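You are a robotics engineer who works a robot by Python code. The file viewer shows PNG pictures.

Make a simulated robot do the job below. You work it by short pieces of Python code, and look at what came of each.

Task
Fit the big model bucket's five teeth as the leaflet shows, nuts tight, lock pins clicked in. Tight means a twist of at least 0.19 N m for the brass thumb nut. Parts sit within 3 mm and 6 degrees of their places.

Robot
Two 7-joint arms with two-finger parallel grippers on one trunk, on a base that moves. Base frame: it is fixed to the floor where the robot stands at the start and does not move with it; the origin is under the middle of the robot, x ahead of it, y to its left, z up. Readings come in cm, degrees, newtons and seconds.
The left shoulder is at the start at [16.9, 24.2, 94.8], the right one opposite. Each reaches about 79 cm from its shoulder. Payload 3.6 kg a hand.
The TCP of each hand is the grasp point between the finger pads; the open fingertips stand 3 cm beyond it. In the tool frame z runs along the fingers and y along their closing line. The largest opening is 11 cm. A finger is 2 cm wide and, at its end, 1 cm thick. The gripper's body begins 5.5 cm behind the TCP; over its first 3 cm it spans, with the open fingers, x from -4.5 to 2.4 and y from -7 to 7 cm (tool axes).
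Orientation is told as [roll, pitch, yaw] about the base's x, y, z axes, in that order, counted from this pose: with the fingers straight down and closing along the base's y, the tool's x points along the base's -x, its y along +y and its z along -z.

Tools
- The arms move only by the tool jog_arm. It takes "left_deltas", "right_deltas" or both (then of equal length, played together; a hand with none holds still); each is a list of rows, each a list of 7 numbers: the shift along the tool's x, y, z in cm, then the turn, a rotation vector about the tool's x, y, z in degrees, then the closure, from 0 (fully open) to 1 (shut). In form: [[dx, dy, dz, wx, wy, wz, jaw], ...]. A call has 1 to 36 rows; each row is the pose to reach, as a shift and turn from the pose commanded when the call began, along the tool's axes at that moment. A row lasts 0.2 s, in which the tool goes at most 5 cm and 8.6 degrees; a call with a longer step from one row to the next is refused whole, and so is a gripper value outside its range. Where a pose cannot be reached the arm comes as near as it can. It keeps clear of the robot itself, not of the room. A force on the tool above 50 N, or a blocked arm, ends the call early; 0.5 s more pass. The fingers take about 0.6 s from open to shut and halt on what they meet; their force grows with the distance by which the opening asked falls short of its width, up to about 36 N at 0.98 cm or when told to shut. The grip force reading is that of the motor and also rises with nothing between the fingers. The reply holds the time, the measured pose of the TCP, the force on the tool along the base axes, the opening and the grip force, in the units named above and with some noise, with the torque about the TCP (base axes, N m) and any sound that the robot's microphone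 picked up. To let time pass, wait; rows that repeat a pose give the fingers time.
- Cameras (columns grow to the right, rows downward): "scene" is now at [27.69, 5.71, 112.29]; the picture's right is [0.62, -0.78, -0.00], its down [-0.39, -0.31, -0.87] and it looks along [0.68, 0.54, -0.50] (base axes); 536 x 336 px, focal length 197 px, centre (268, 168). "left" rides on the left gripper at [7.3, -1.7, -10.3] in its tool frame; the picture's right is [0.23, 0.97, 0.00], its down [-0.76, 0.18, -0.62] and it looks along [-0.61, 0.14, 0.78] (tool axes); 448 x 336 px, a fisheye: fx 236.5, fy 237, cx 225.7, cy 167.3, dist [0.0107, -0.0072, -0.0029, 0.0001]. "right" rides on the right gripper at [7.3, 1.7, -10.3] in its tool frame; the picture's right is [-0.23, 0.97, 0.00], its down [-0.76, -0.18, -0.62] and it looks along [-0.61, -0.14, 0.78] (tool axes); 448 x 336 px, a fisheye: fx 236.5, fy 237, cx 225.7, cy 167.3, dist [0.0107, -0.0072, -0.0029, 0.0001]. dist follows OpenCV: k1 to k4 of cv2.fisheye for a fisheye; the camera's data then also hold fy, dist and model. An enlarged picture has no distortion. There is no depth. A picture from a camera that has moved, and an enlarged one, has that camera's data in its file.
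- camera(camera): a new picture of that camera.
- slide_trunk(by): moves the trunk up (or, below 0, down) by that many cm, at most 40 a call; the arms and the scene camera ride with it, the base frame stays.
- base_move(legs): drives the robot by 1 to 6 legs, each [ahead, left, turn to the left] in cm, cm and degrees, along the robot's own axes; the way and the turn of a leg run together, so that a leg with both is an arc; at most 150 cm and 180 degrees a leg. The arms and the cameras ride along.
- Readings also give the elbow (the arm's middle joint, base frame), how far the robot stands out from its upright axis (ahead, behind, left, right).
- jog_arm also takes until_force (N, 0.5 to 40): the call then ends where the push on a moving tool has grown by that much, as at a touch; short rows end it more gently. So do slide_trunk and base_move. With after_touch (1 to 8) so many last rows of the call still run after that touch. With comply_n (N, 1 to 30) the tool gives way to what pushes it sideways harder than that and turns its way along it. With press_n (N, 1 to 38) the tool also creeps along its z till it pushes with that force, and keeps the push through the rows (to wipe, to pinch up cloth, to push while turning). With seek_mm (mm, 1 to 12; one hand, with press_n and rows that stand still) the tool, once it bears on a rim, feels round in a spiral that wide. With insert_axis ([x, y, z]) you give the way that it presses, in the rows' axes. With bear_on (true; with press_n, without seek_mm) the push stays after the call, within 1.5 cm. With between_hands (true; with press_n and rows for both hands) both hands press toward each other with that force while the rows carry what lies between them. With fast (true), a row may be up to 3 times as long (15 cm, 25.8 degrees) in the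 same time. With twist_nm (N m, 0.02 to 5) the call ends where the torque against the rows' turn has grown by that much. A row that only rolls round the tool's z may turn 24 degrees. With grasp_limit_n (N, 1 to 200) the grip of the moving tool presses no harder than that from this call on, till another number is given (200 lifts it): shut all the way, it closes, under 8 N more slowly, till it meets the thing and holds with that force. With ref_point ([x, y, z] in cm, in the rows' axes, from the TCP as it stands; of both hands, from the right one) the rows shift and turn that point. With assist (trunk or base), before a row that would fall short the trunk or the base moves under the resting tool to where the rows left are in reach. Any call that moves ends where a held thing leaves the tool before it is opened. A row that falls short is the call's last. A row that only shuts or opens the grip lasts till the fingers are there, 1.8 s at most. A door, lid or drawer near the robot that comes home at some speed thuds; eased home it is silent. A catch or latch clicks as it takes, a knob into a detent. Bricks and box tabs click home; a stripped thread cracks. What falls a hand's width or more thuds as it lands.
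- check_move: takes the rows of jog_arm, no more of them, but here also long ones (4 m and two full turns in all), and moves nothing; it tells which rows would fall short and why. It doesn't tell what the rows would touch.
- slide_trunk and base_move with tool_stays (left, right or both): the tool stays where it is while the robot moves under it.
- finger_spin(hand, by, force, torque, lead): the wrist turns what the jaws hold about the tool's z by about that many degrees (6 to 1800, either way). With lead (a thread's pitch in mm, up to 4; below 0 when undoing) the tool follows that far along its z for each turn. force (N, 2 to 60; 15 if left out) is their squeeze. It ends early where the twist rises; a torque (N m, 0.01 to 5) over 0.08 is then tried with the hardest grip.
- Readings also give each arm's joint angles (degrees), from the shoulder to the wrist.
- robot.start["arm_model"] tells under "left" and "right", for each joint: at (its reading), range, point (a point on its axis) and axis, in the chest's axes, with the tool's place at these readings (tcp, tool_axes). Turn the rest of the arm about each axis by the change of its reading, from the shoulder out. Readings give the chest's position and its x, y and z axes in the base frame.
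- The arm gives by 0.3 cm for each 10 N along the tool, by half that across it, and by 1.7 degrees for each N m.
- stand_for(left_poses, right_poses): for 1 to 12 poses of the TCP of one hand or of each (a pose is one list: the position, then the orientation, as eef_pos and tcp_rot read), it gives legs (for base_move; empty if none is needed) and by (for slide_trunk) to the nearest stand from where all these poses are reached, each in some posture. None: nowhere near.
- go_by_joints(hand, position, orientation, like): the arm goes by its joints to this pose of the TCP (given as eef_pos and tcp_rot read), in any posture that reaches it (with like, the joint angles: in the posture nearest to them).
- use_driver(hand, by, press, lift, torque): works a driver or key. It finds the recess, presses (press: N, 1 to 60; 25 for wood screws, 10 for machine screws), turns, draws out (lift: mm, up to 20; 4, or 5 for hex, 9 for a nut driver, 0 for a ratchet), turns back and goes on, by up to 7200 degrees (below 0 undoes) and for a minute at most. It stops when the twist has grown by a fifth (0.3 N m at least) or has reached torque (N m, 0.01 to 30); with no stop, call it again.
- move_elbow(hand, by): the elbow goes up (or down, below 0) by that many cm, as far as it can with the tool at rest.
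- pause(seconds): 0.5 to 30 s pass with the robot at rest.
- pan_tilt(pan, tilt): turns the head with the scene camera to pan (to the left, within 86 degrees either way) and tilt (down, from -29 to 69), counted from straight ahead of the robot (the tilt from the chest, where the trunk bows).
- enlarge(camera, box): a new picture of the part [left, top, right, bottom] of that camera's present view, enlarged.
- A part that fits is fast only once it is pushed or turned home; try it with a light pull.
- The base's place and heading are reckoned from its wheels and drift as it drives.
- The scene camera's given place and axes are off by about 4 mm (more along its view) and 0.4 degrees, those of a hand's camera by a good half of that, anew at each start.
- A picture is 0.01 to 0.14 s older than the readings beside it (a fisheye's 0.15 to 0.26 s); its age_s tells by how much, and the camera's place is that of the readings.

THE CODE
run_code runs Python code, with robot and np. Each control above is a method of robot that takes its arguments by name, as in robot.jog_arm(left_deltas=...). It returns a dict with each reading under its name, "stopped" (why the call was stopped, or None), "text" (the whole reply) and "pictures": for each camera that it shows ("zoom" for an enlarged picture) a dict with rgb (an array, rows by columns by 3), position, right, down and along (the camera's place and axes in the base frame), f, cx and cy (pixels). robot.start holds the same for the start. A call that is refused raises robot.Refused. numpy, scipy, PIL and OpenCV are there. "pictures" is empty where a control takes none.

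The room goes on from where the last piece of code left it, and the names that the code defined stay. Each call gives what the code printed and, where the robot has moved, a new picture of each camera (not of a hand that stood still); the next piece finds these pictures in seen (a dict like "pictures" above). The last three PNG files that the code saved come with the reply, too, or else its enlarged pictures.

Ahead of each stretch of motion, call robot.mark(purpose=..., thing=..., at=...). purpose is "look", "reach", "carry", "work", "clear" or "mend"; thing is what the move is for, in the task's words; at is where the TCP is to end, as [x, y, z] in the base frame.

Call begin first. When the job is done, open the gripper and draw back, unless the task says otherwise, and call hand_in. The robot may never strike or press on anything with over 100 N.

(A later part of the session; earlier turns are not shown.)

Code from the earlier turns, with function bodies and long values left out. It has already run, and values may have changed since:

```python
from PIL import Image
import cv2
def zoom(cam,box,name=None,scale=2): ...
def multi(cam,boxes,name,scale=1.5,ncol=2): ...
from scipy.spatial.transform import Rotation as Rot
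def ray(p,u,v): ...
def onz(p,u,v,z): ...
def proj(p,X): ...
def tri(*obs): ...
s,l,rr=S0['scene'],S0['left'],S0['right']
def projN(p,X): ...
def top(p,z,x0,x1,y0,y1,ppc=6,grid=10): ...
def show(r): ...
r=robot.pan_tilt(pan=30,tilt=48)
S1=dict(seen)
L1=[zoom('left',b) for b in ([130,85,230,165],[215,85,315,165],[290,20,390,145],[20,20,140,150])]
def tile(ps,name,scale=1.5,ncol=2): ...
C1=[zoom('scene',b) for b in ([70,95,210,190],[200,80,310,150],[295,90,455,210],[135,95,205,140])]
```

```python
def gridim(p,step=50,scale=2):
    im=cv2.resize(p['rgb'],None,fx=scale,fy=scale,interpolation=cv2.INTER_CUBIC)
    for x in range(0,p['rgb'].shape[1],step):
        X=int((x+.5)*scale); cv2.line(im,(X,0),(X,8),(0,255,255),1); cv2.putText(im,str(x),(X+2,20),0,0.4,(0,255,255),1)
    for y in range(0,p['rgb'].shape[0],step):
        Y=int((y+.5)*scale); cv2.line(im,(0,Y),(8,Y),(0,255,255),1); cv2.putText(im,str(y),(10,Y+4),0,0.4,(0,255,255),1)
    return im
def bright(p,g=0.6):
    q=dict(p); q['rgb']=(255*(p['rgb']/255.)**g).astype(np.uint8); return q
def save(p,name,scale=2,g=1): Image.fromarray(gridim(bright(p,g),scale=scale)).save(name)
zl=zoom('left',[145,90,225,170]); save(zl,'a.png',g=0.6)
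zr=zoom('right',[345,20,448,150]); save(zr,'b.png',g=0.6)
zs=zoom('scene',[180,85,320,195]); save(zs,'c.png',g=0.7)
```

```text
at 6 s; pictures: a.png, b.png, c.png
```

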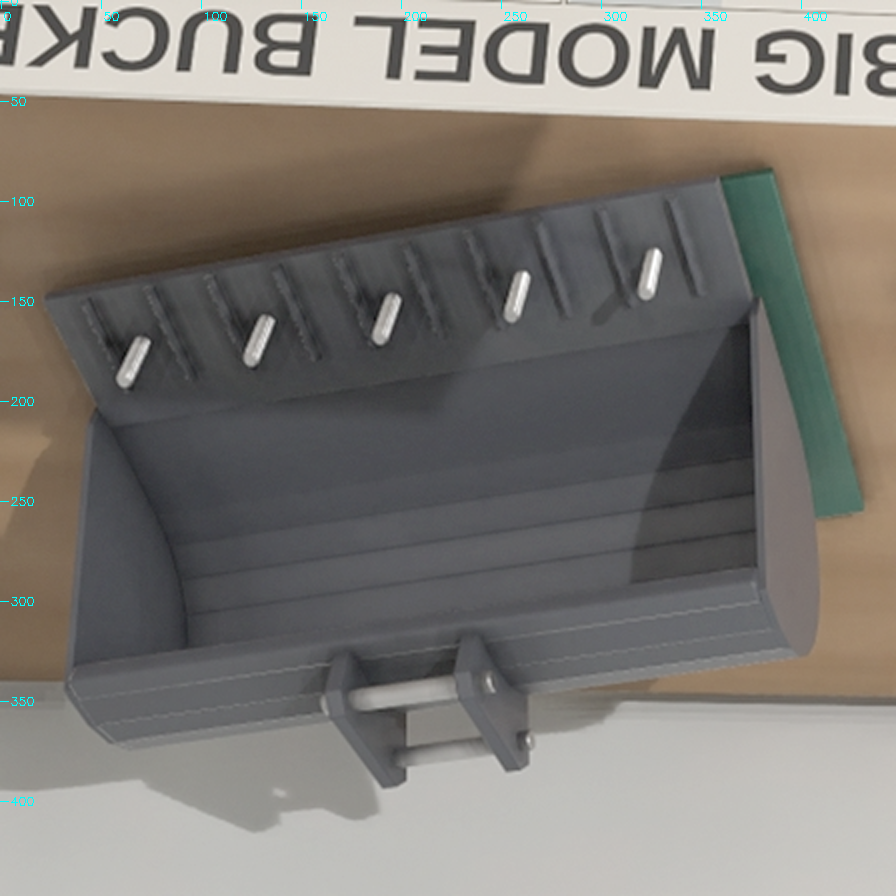

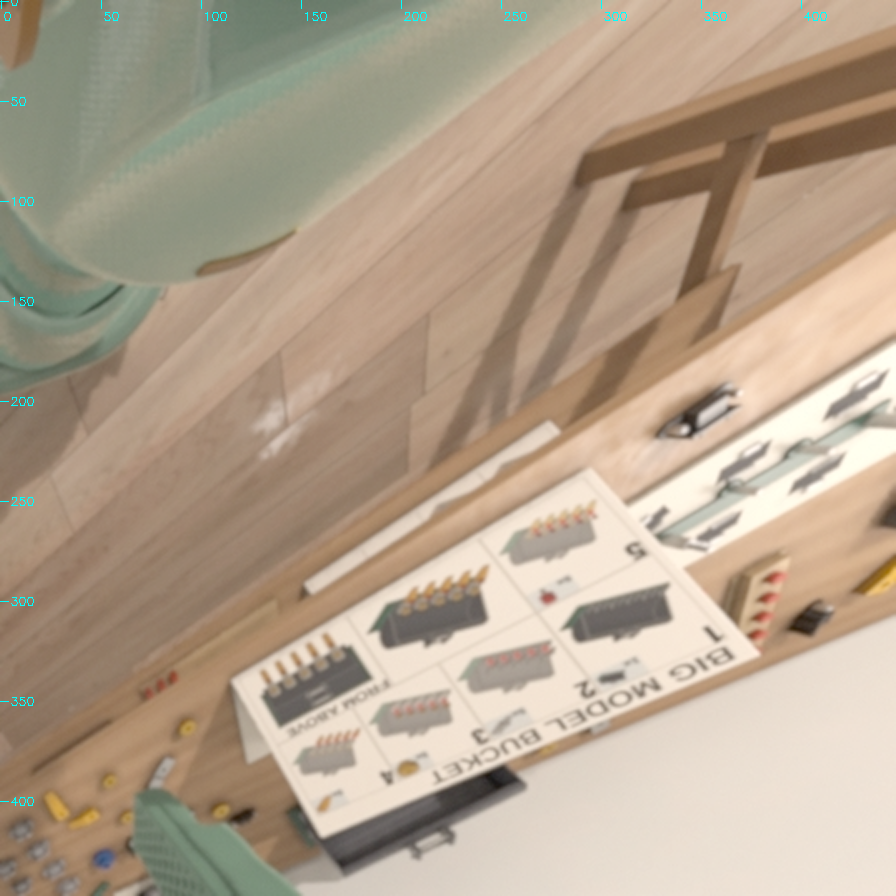

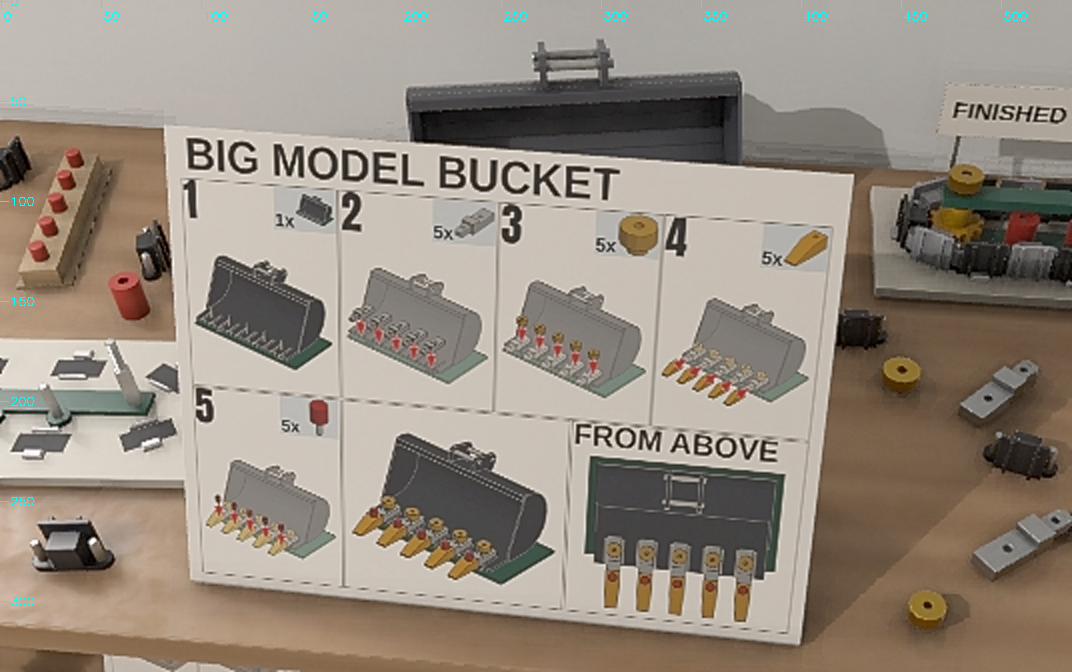

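```python
def T2(*obs,sc=2): return tri(*[(p,(u+.5)/sc-.5,(v+.5)/sc-.5) for p,u,v in obs])
def O2(p,u,v,z,sc=2): return onz(p,(u+.5)/sc-.5,(v+.5)/sc-.5,z)
l1=S1['left']
print('leaf TL',tri((zs,82,62.5),(zr,380,328.5),(l1,235,98.5),(s,157,80)))
print('leaf TR',tri((zs,427,87),(zr,161,418),(l1,95,99.5),(s,326,85)))
print('leaf BL',tri((zs,95,290),(zr,295,233),(s,144,193)))
print('leaf BR',tri((zs,401,322),(zr,116,340),(s,305,227)))
print('bucket top front L',T2((zs,409,107),(zl,756,567)))
print('bucket top front R',T2((zs,740,92),(zl,72,672)))
print('bucket ear pin',T2((zs,572,68),(zl,404,694)))
print('bucket ear pin2',T2((zs,572,54),(zl,445,753)))
print('leaflet base back R',onz(zr,123,382,80.6), onz(rr,*proj(rr,[73,25.5,80.6]),80.6))
print('green corners',O2(zl,771,170,81.2),O2(zl,863,510,81.2))
for z in (83,84,85):
    print(z,'lip',O2(zl,48,297,z),O2(zl,718,178,z),[O2(zl,u,v,z)[:2] for u,v in ((143,343),(266,321),(393,298),(522,276),(654,254))])
t=[[onz(l1,u,v,80.6) for u,v in ((20,52),(368,29))]];print(t)
```

```text
leaf TL (array([ 53.83,  63.21, 106.7 ]), [0.26, 0.43, 0.09, 0.36])
leaf TR (array([ 69.48,  23.81, 107.02]), [0.19, 0.08, 0.21, 0.17])
leaf BL (array([39.85, 57.02, 80.98]), [0.1, 0.18, 0.11])
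leaf BR (array([55.66, 18.2 , 81.3 ]), [0.08, 0.13, 0.16])
bucket top front L (array([78.13, 64.88, 95.35]), [0.05, 0.05])
bucket top front R (array([94.33, 43.27, 94.9 ]), [0.09, 0.09])
bucket ear pin (array([87.48, 55.01, 97.21]), [0.3, 0.3])
bucket ear pin2 (array([90.73, 57.23, 96.26]), [0.16, 0.16])
leaflet base back R [73.71 25.5  80.6 ] [73.   25.49 80.6 ]
green corners [71.2  61.46 81.2 ] [84.2  70.72 81.2 ]
83 lip [87.17 37.64 83.  ] [71.34 59.57 83.  ] [array([87.67, 41.45]), array([84.59, 45.67]), array([81.46, 49.93]), array([78.4 , 54.19]), array([75.35, 58.48])]
84 lip [86.41 37.8  84.  ] [70.78 59.46 84.  ] [array([86.91, 41.57]), array([83.86, 45.73]), array([80.77, 49.94]), array([77.75, 54.15]), array([74.74, 58.38])]
85 lip [85.66 37.96 85.  ] [70.22 59.35 85.  ] [array([86.15, 41.68]), array([83.14, 45.79]), array([80.09, 49.95]), array([77.1 , 54.11]), array([74.13, 58.29])]
[[array([ 76.22, -35.72,  80.6 ]), array([15.37, 99.24, 80.6 ])]]
at 6 s; pictures: none, as the robot has not moved
```

```python
print('low leaflet BR',tri((s,231,255),(zr,153,297),(S1['scene'],238,205)))
print('low leaflet BL',tri((s,155,238),(zr,276,211),(S1['scene'],179,197)))
a=zoom('left',[20,0,200,100]); b=zoom('right',[230,0,400,100]); c=zoom('scene',[60,170,460,336]); d=zoom('scene',[0,100,300,336])
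tile([a,b,c,d],'a.png',1.5)
studs0=[(86.9,41.6),(80.8,49.9),(74.7,58.4)]
for kw in ('left_poses','right_poses'):
    r=robot.stand_for(**{kw:[[x,y,88.5,0,0,35.7] for x,y in studs0]}); print(r)
print(robot.start['text'][-600:])
```

```text
low leaflet BR (array([63.64, 56.99, 31.28]), [0.46, 2.39, 2.24])
low leaflet BL (array([47.12, 97.95, 28.45]), [0.53, 0.93, 0.4])
{'stopped': None, 'text': 'legs: [[30.0, 7.5, 0.0]]\nby: -20.0', 'legs': [[30.0, 7.5, 0.0]], 'by': -20.0, 'pictures': {}}
{'stopped': None, 'text': 'legs: [[22.5, 37.5, 0.0], [0.0, 0.0, 30.0]]\nby: -20.0', 'legs': [[22.5, 37.5, 0.0], [0.0, 0.0, 30.0]], 'by': -20.0, 'pictures': {}}
3.6, 35.5]
left_elbow: [34.47, 30.18, 120.4]
right_eef_pos: [36.23, -24.11, 107.2]
right_tcp_rot: [0.0, 0.0, 0.0]
right_wrist_force: [1.2, -0.3, 0.3]
right_ft_torque: [0.0, 0.03, -0.01]
right_opening: 11.0
right_gripper_force: 0.1
right_joint angles: [166.3, 54.4, -81.3, 115.8, -105.9, 159.6, -172.3]
right_elbow: [29.17, -48.0, 111.22]
trunk travel left (down, up): [-6.9, 69.4]
robot x, y, heading: [-0.02, 0.37, -0.1]
stands out: [45.5, 32.6, 61.0, 54.6]
chest position: [15.21, 0.0, 95.61]
chest axes: [[0.9071, 0.0, -0.4209], [0.0, 1.0, 0.0], [0.4209, 0.0, 0.9071]]
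head pan, tilt: [38.6, 29.8]
at 6 s; pictures: scene, a.png
```

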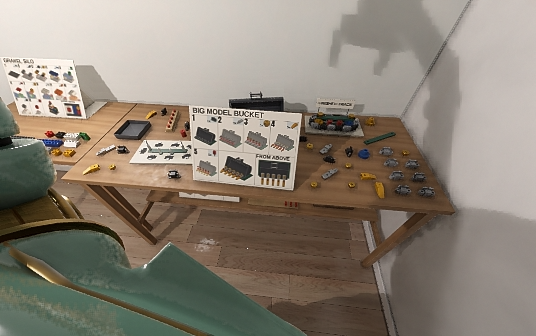

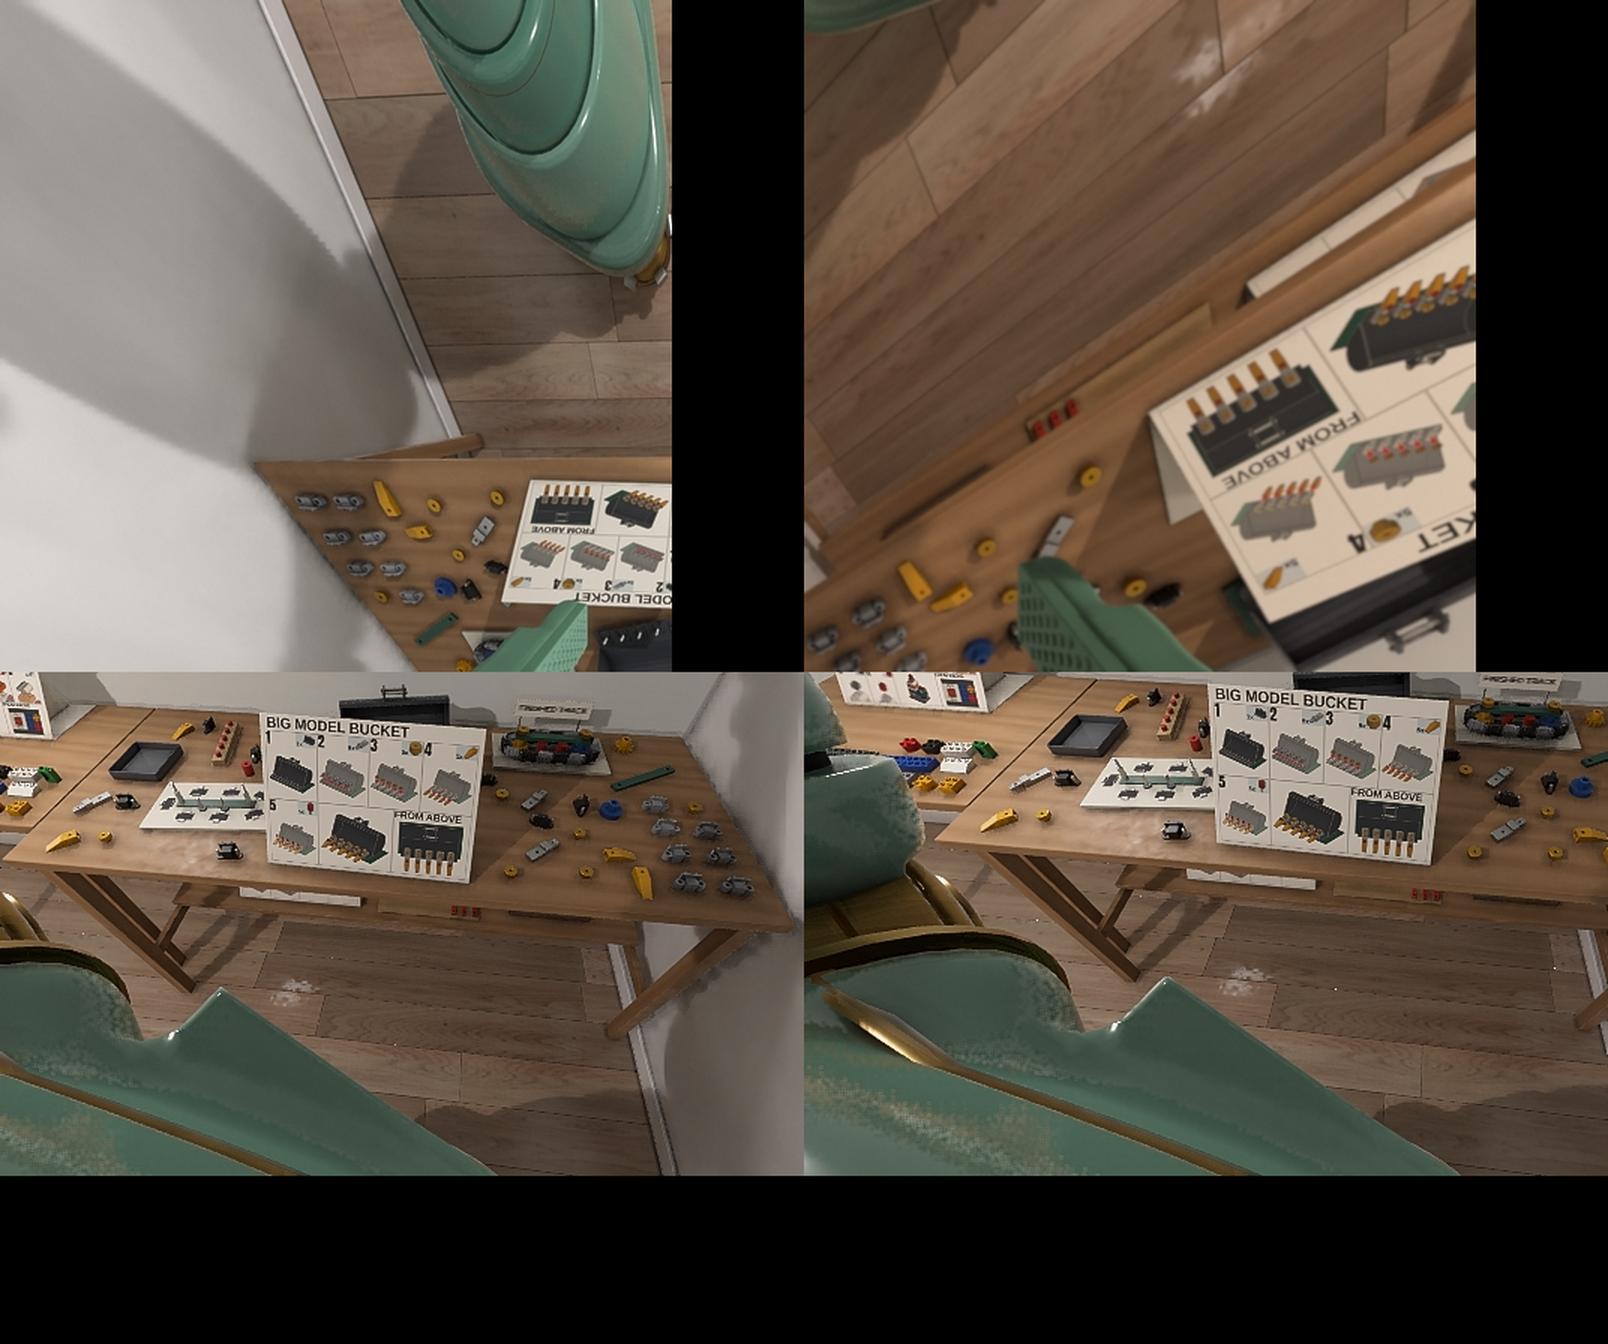

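```python
for uv in ((650,275),(470,130),(560,235),(668,100)):
    o,d=ray(a,uv[0]/1.5,uv[1]/1.5); print(o,d,[o+d*(z-o[2])/d[2] for z in (30,50,70,90)])
# table edges
zsT=zoom('scene',[50,150,470,300]); save(zsT,'b.png',3)
zb=zoom('left',[110,0,250,40]); save(zb,'a.png',2)
zb2=zoom('right',[90,0,330,40]); save(zb2,'c.png',2)
```

```text
[ 25.41  50.78 164.78] [-0.07 -0.19 -0.98] [array([16.2 , 24.34, 30.  ]), array([17.56, 28.27, 50.  ]), array([18.93, 32.19, 70.  ]), array([20.3 , 36.11, 90.  ])]
[ 25.41  50.78 164.78] [-0.08 -0.45 -0.89] [array([ 13.14, -16.56,  30.  ]), array([14.96, -6.57, 50.  ]), array([16.78,  3.43, 70.  ]), array([18.6 , 13.42, 90.  ])]
[ 25.41  50.78 164.78] [-0.04 -0.34 -0.94] [array([19.09,  2.71, 30.  ]), array([20.03,  9.84, 50.  ]), array([20.97, 16.97, 70.  ]), array([21.91, 24.11, 90.  ])]
[ 25.41  50.78 164.78] [-0.22 -0.21 -0.95] [array([-6.37, 21.51, 30.  ]), array([-1.65, 25.85, 50.  ]), array([ 3.06, 30.2 , 70.  ]), array([ 7.78, 34.54, 90.  ])]
at 6 s; pictures: b.png, a.png, c.png
```

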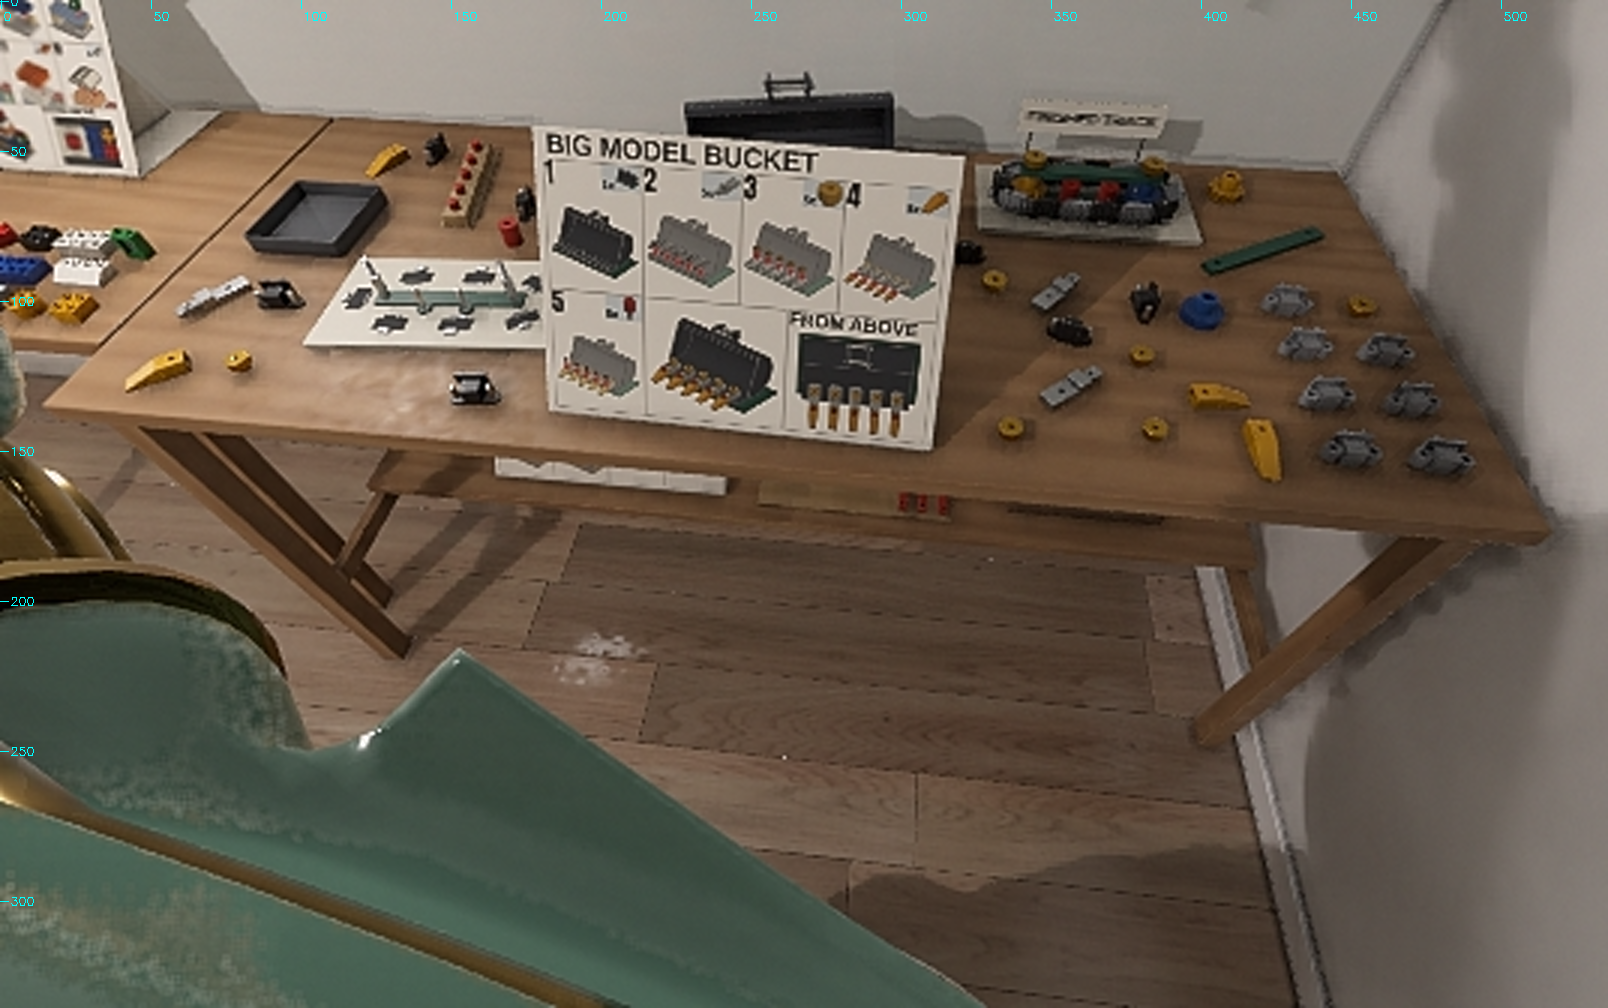

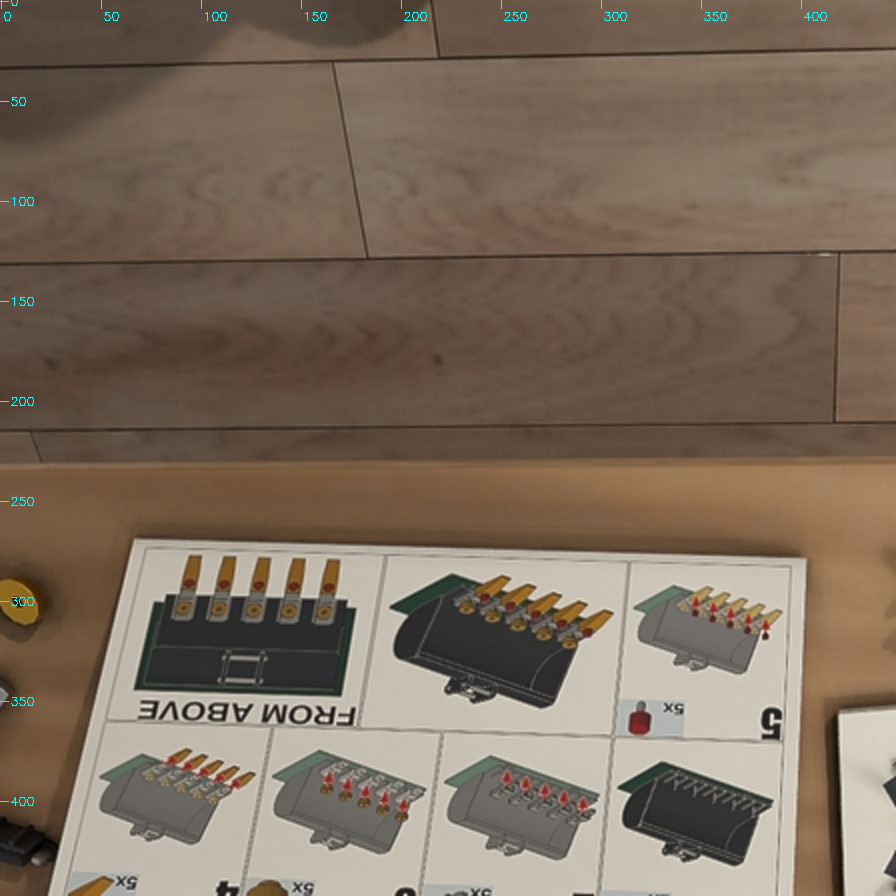

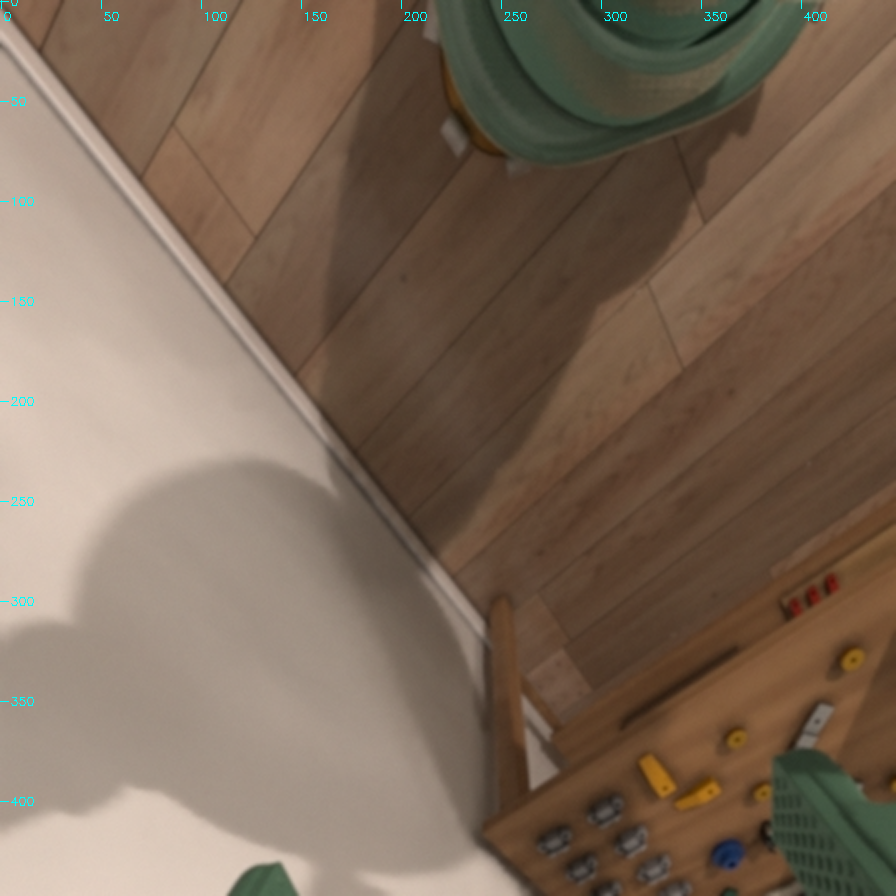

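```python
print(O2(zb2,470,130,7.6),O2(zb2,560,163,20),O2(zb2,730,100,20))
for uv in ((46,405),(1551,524),(1340,173),(333,119)): print(O2(zsT,*uv,80.6,3))
for uv in ((368,488),(1256,562)): print('shelf',O2(zsT,*uv,30,3))
for uv in ((403,658),(1200,745)): print('leg',O2(zsT,*uv,0,3))
# pictures of the parts from here, before the head turns
P1={}
for k,b in dict(n1=[295,160,345,200],n2=[335,160,395,205],n3=[295,135,350,165],n4=[390,150,430,175],n5=[78,150,128,182],n6=[90,138,140,165]).items(): P1[k]=zoom('scene',b)
robot.mark(purpose='look',thing='room between the trunk and the table',at=[33,54,155])
r=robot.pan_tilt(pan=-10,tilt=69)
```

```text
[ 13.63 -20.94   7.6 ] [ 19.   -10.14  20.  ] [18.89 12.08 20.  ]
[ 12.73 106.29  80.6 ]
[ 78.6  -37.59  80.6 ]
[133.48 -12.92  80.6 ]
[ 67.54 132.21  80.6 ]
shelf [ 33.3 114.2  30. ]
shelf [ 97.98 -26.79  30.  ]
leg [ 17.16 103.89   0.  ]
leg [ 78.01 -32.45   0.  ]
at 7 s; pictures: scene, 045_zoom.png, 046_zoom.png, 047_zoom.png
```

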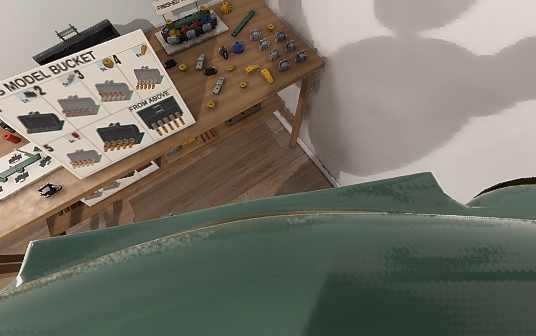

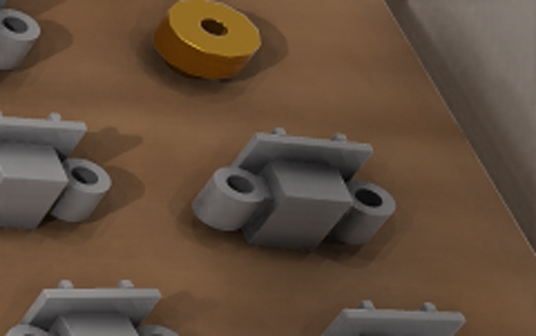

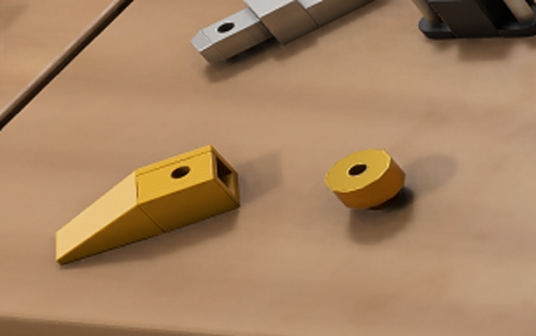

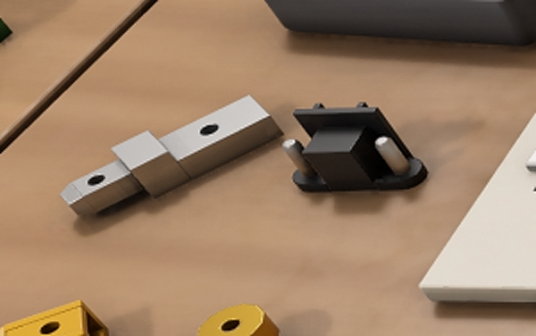

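```python
S2=dict(seen)
zc=zoom('right',[170,0,448,20]); save(zc,'a.png',2)
zd=zoom('left',[0,0,278,20]); save(zd,'b.png',2)
print(S2['scene']['position'],zc['position'],zd['position'])
```

```text
[  9.47  -0.97 143.37] [ 14.99 -22.26 156.26] [ 25.4   50.77 164.78]
at 7 s; pictures: a.png, b.png
```

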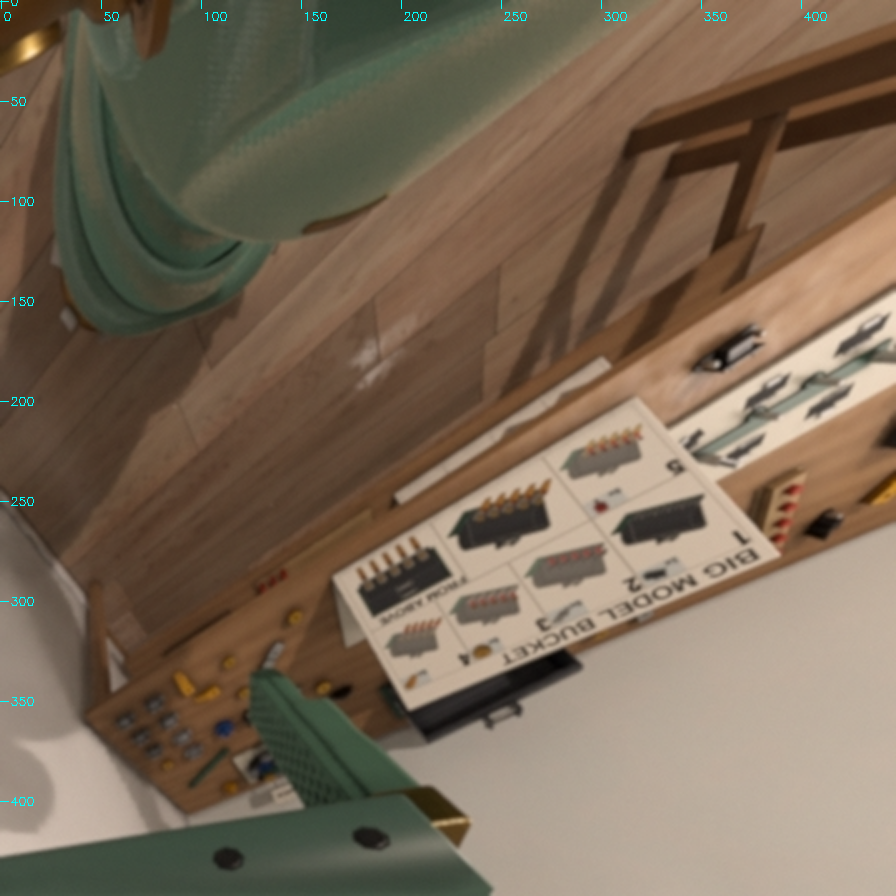

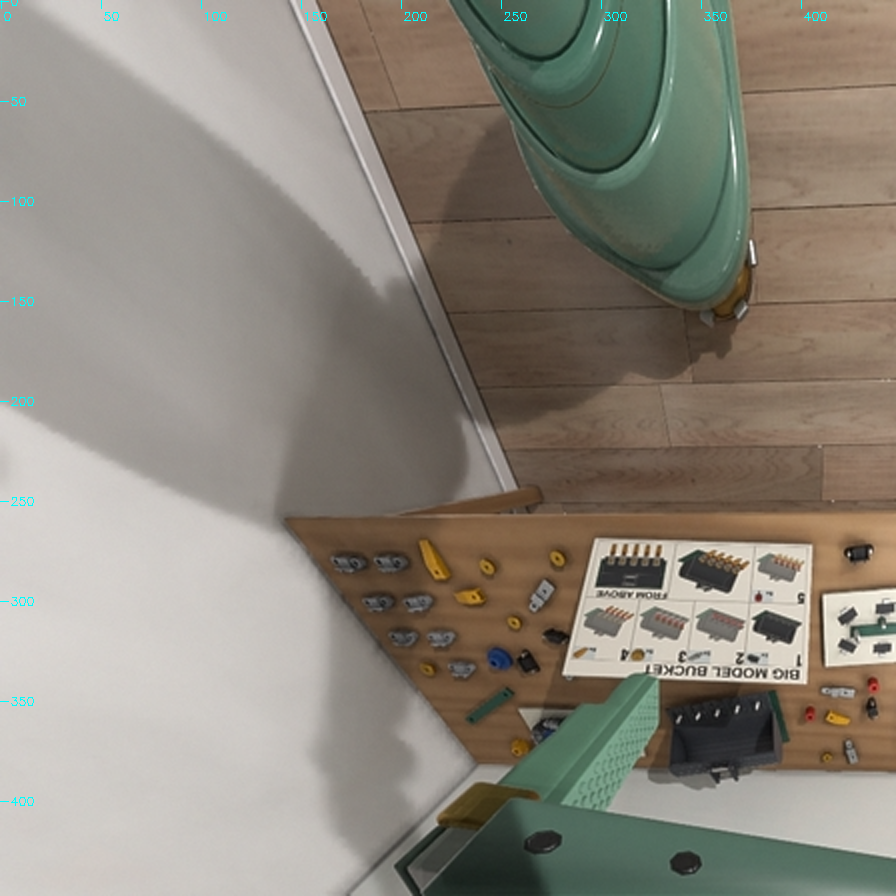

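```python
def zoomat(cam,X,halfcm,base=None):
    p=(base or CUR)[cam]
    uv=proj(p,X); dist=np.linalg.norm(np.array(X)-p['position'])
    h=max(p['f']*halfcm/dist,4)
    H,W=p['rgb'].shape[:2]
    b=[max(uv[0]-h,0),max(uv[1]-h,0),min(uv[0]+h,W),min(uv[1]+h,H)]
    return robot.enlarge(camera=cam,box=[int(round(x)) for x in b])['pictures']['zoom']
CUR={'scene':S2['scene'],'left':S1['left'],'right':S1['right']}
nuts0=[(62.2,12),(71,-2),(81,2),(84,23),(101.5,-19),(27,93),(85,82)]
ims=[];NZ=[]
for x,y in nuts0:
    p=zoomat('left',[x,y,82],4); NZ.append(p)
    ims.append(top(p,82.5,x-4,x+4,y-4,y+4,ppc=45,grid=0))
tile(ims,'a.png',1,4)
tile(NZ,'b.png',0.8,4)
```

```text
at 7 s; pictures: a.png, b.png
```

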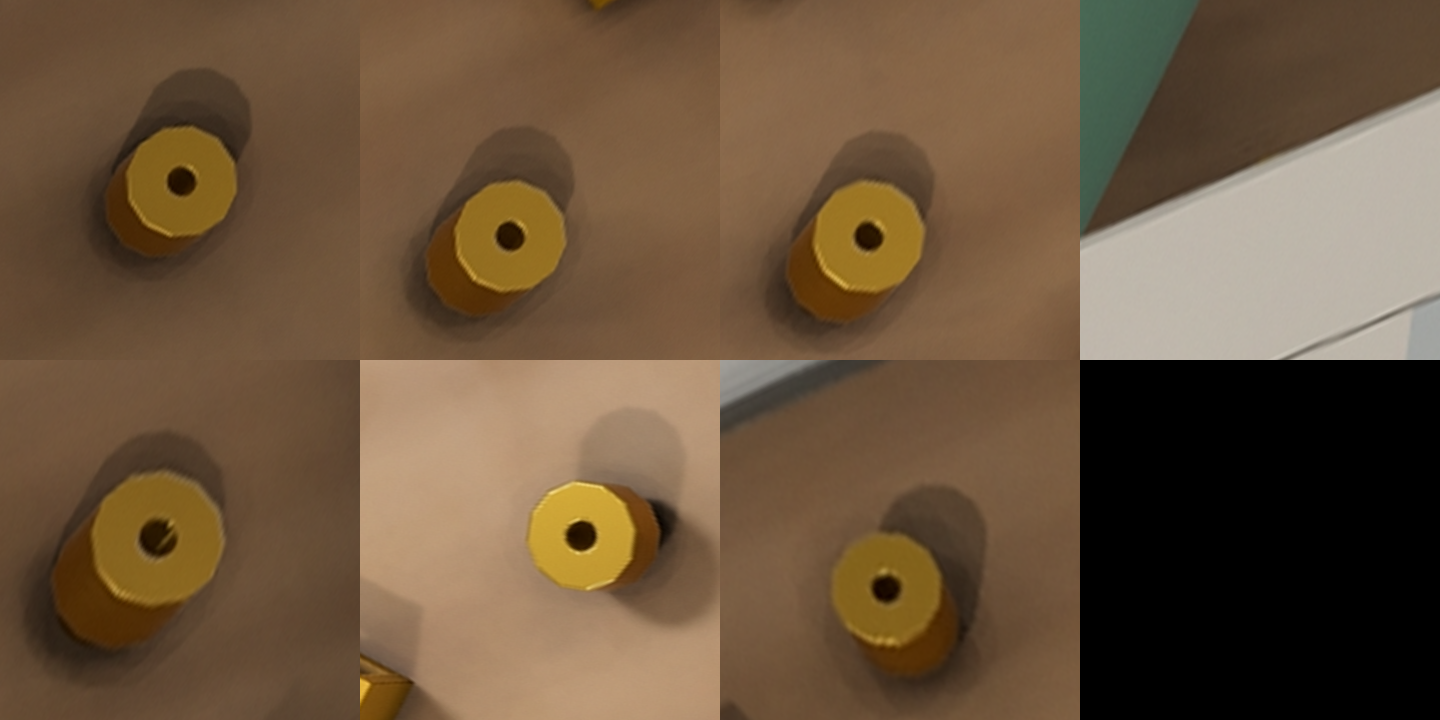

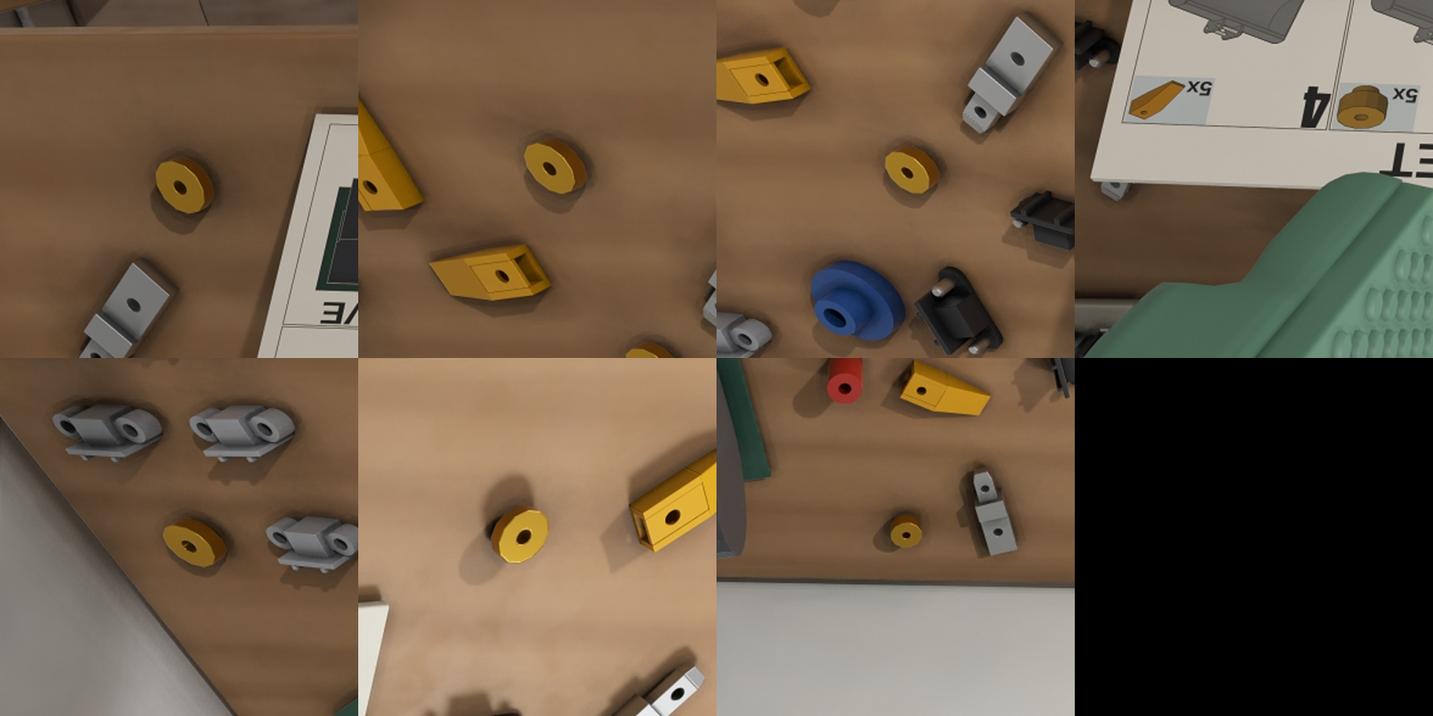

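```python
ims=[top(P1['n3'],82.5,80,88,19,27,ppc=45,grid=0),top(P1['n1'],82.5,58,66,8,16,ppc=45,grid=0)]
tile(ims,'a.png',1,4)
ad0=[(72,8),(87,15.5),(65,76),(80,88),(32,106)]
te0=[(78,-6),(74,-13),(72,79),(62,112),(22,99)]
AZ=[zoomat('left',[x,y,82],4) for x,y in ad0]; TZ=[zoomat('left',[x,y,82],4) for x,y in te0]
tile([top(p,81.8,x-6,x+6,y-6,y+6,ppc=30,grid=0) for p,(x,y) in zip(AZ+TZ,ad0+te0)],'b.png',1,5)
pz=zoomat('left',[66,97,83],8); 
tile([top(pz,84.5,55,77,86,108,ppc=30,grid=5)],'c.png',1,1)
```

```text
at 7 s; pictures: a.png, b.png, c.png
```

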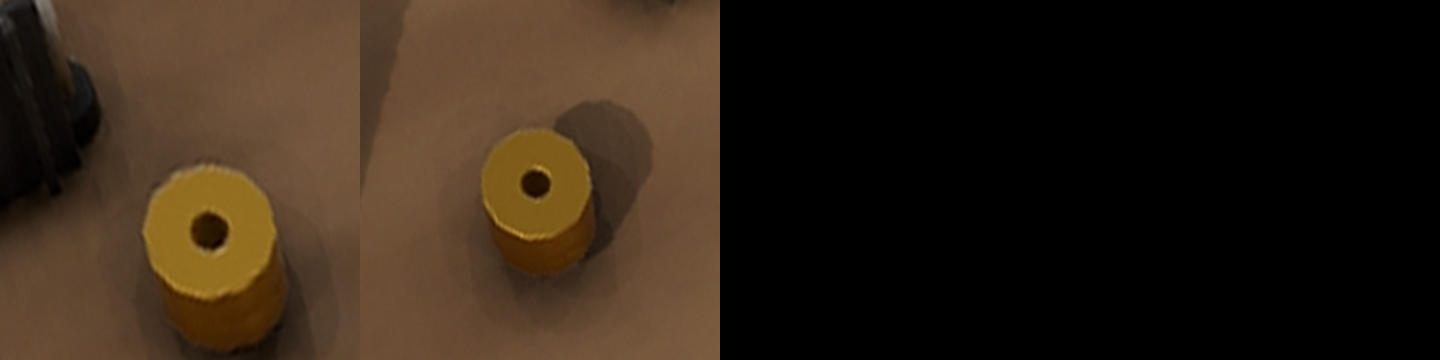

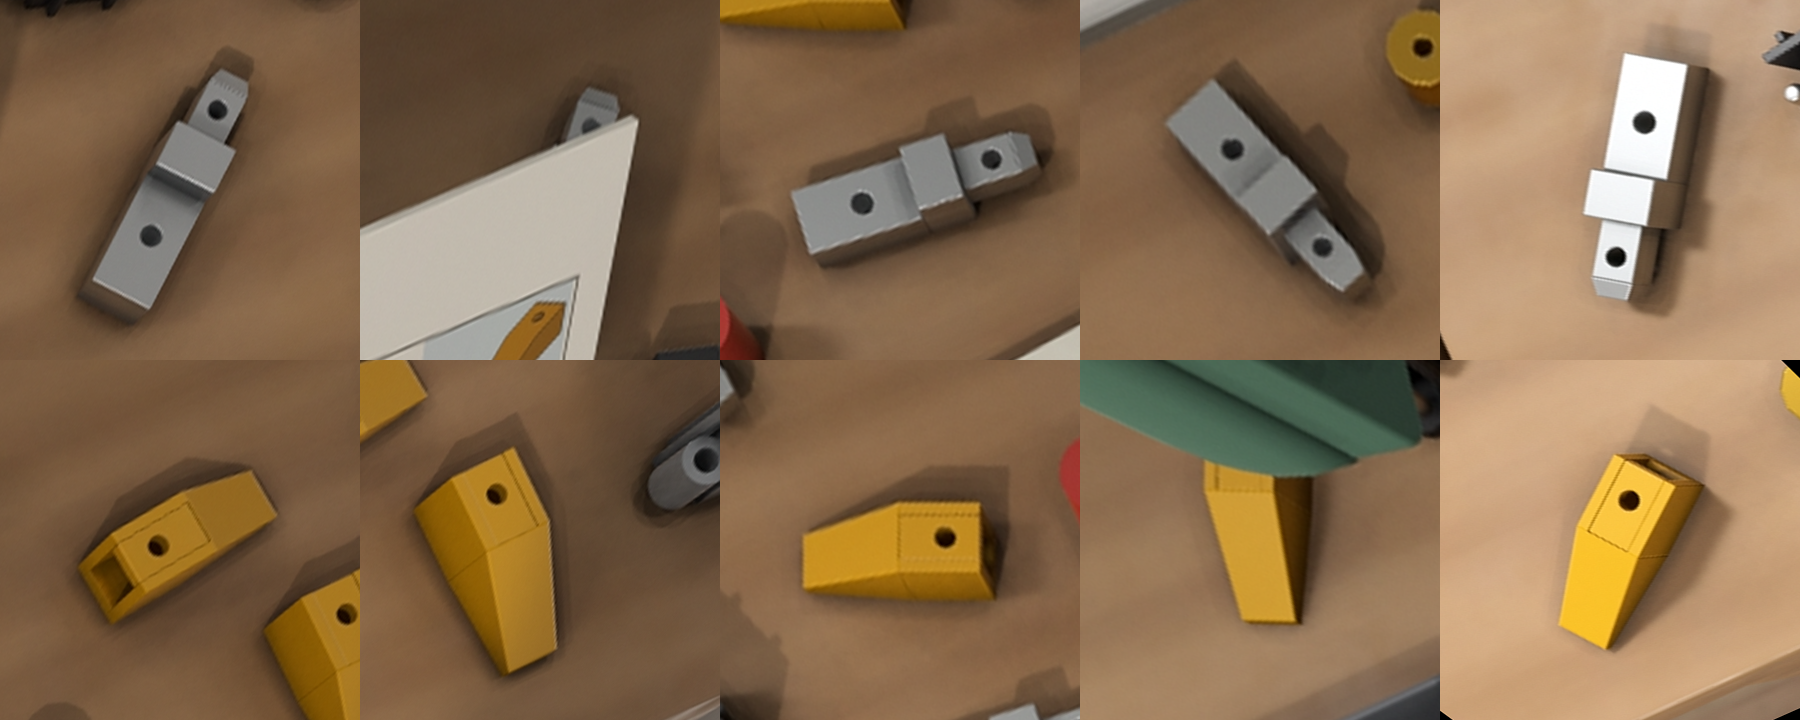

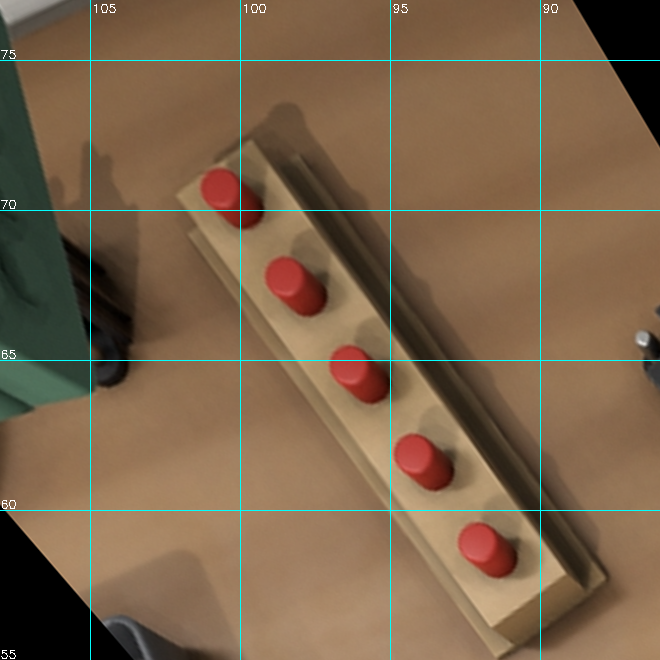

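```python
from scipy.optimize import least_squares
AM=robot.start['arm_model']
R0=np.diag([-1.,1.,-1.])
def rpy2R(rpy): return Rot.from_euler('xyz',rpy,degrees=True).as_matrix()@R0
def R2rpy(R): return Rot.from_matrix(R@R0.T).as_euler('xyz',degrees=True)
def rod(a,t):
    K=np.array([[0,-a[2],a[1]],[a[2],0,-a[0]],[-a[1],a[0],0]]); return np.eye(3)+np.sin(t)*K+(1-np.cos(t))*K@K
_M={}
for h in AM:
    m=AM[h]; ax=np.array(m['axis']); ax/=np.linalg.norm(ax,axis=1)[:,None]
    U,_,V=np.linalg.svd(np.array(m['tool_axes']).T)
    _M[h]=(np.array(m['at']),np.array(m['point']),ax,np.array(m['tcp']),U@V,np.array(m['range']))
def fk(h,q,ch):
    at,P,ax,tcp,TA,_=_M[h]; R=ch[1].copy(); t=ch[0].copy(); pts=[];axs=[]
    for i in range(7):
        pts.append(R@P[i]+t); axs.append(R@ax[i])
        Ri=rod(ax[i],np.radians(q[i]-at[i])); t=t+R@(P[i]-Ri@P[i]); R=R@Ri
    return R@tcp+t,R@TA,np.array(pts),np.array(axs)
def chest(r): return np.array(r['chest position'],float),np.array(r['chest axes'],float).T
last=r
for h in ('left','right'):
    p,R,pts,axs=fk(h,r[h+'_joint angles'],chest(r)); print(p,R2rpy(R),r[h+'_eef_pos'],r[h+'_tcp_rot'],pts[3],r[h+'_elbow'])
    print(pts,axs, [np.linalg.norm(pts[i+1]-pts[i]) for i in range(6)])
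for uv in ((190,208),(240,232),(290,238),(340,222),(400,195),(500,130),(600,65),(680,10)):
    o,d=ray(zc,uv[0]/2,uv[1]/2); print(uv,o+d*(0-o[1])/d[1],o+d*(-8-o[1])/d[1])
print(robot.check_move(left_deltas=[[0,0,10,0,0,0,0]]))
```

```text
[ 33.2   53.83 155.21] [-0.91 -6.47 10.59] [33.44, 53.91, 155.26] [-1.0, -6.6, 10.5] [ 17.24  35.43 156.42] [17.23, 35.69, 156.45]
[[  4.04  17.33 130.35]
 [  4.04  24.13 130.35]
 [  7.76  26.75 138.53]
 [ 17.24  35.43 156.42]
 [ 21.6   40.11 163.67]
 [ 31.05  53.73 174.09]
 [ 31.67  53.76 168.62]] [[ 0.   -1.    0.  ]
 [-0.91  0.    0.41]
 [-0.4  -0.28 -0.87]
 [-0.88  0.4   0.27]
 [-0.48 -0.7  -0.53]
 [-0.75 -0.52  0.42]
 [-0.11 -0.01  0.99]] [np.float64(6.800000000000001), np.float64(9.357561439374402), np.float64(22.031850434513046), np.float64(9.668296907405198), np.float64(19.581939677853452), np.float64(5.503221651381675)]
[ 24.2  -24.18 147.71] [  0.21 -13.4   -0.22] [24.48, -24.11, 147.86] [0.1, -13.4, -0.2] [  9.86 -46.89 151.18] [10.15, -46.67, 151.34]
[[  4.04 -17.41 130.35]
 [  4.05 -24.21 130.35]
 [  5.44 -31.55 135.99]
 [  9.86 -46.89 151.18]
 [ 13.59 -40.69 157.58]
 [ 19.79 -24.24 166.2 ]
 [ 21.07 -24.22 160.85]] [[ 0.   -1.    0.  ]
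 [ 0.97  0.   -0.24]
 [ 0.15 -0.78  0.6 ]
 [-0.91  0.13  0.4 ]
 [ 0.32  0.84  0.44]
 [ 0.01  0.86 -0.51]
 [ 0.23  0.   -0.97]] [np.float64(6.8000073536531564), np.float64(9.358658091974686), np.float64(22.036782060177533), np.float64(9.666232297045324), np.float64(19.57908035249823), np.float64(5.503230738241083)]
(190, 208) [ 7.66  0.   44.34] [10.29 -8.   84.57]
(240, 232) [12.64  0.   74.7 ] [ 13.48  -8.   104.01]
(290, 238) [14.58  0.   92.54] [ 14.73  -8.   115.44]
(340, 222) [ 14.78  -0.   103.57] [ 14.86  -8.   122.51]
(400, 195) [ 14.64   0.   112.18] [ 14.77  -8.   128.02]
(500, 130) [ 13.91   0.   120.61] [ 14.3   -8.   133.43]
(600, 65) [ 13.47   0.   125.76] [ 14.01  -8.   136.72]
(680, 10) [ 13.16   0.   128.58] [ 13.82  -8.   138.52]
{'stopped': None, 'text': 'every row is in reach', 'every row is in reach': '', 'pictures': {}}
at 7 s; pictures: scene
```

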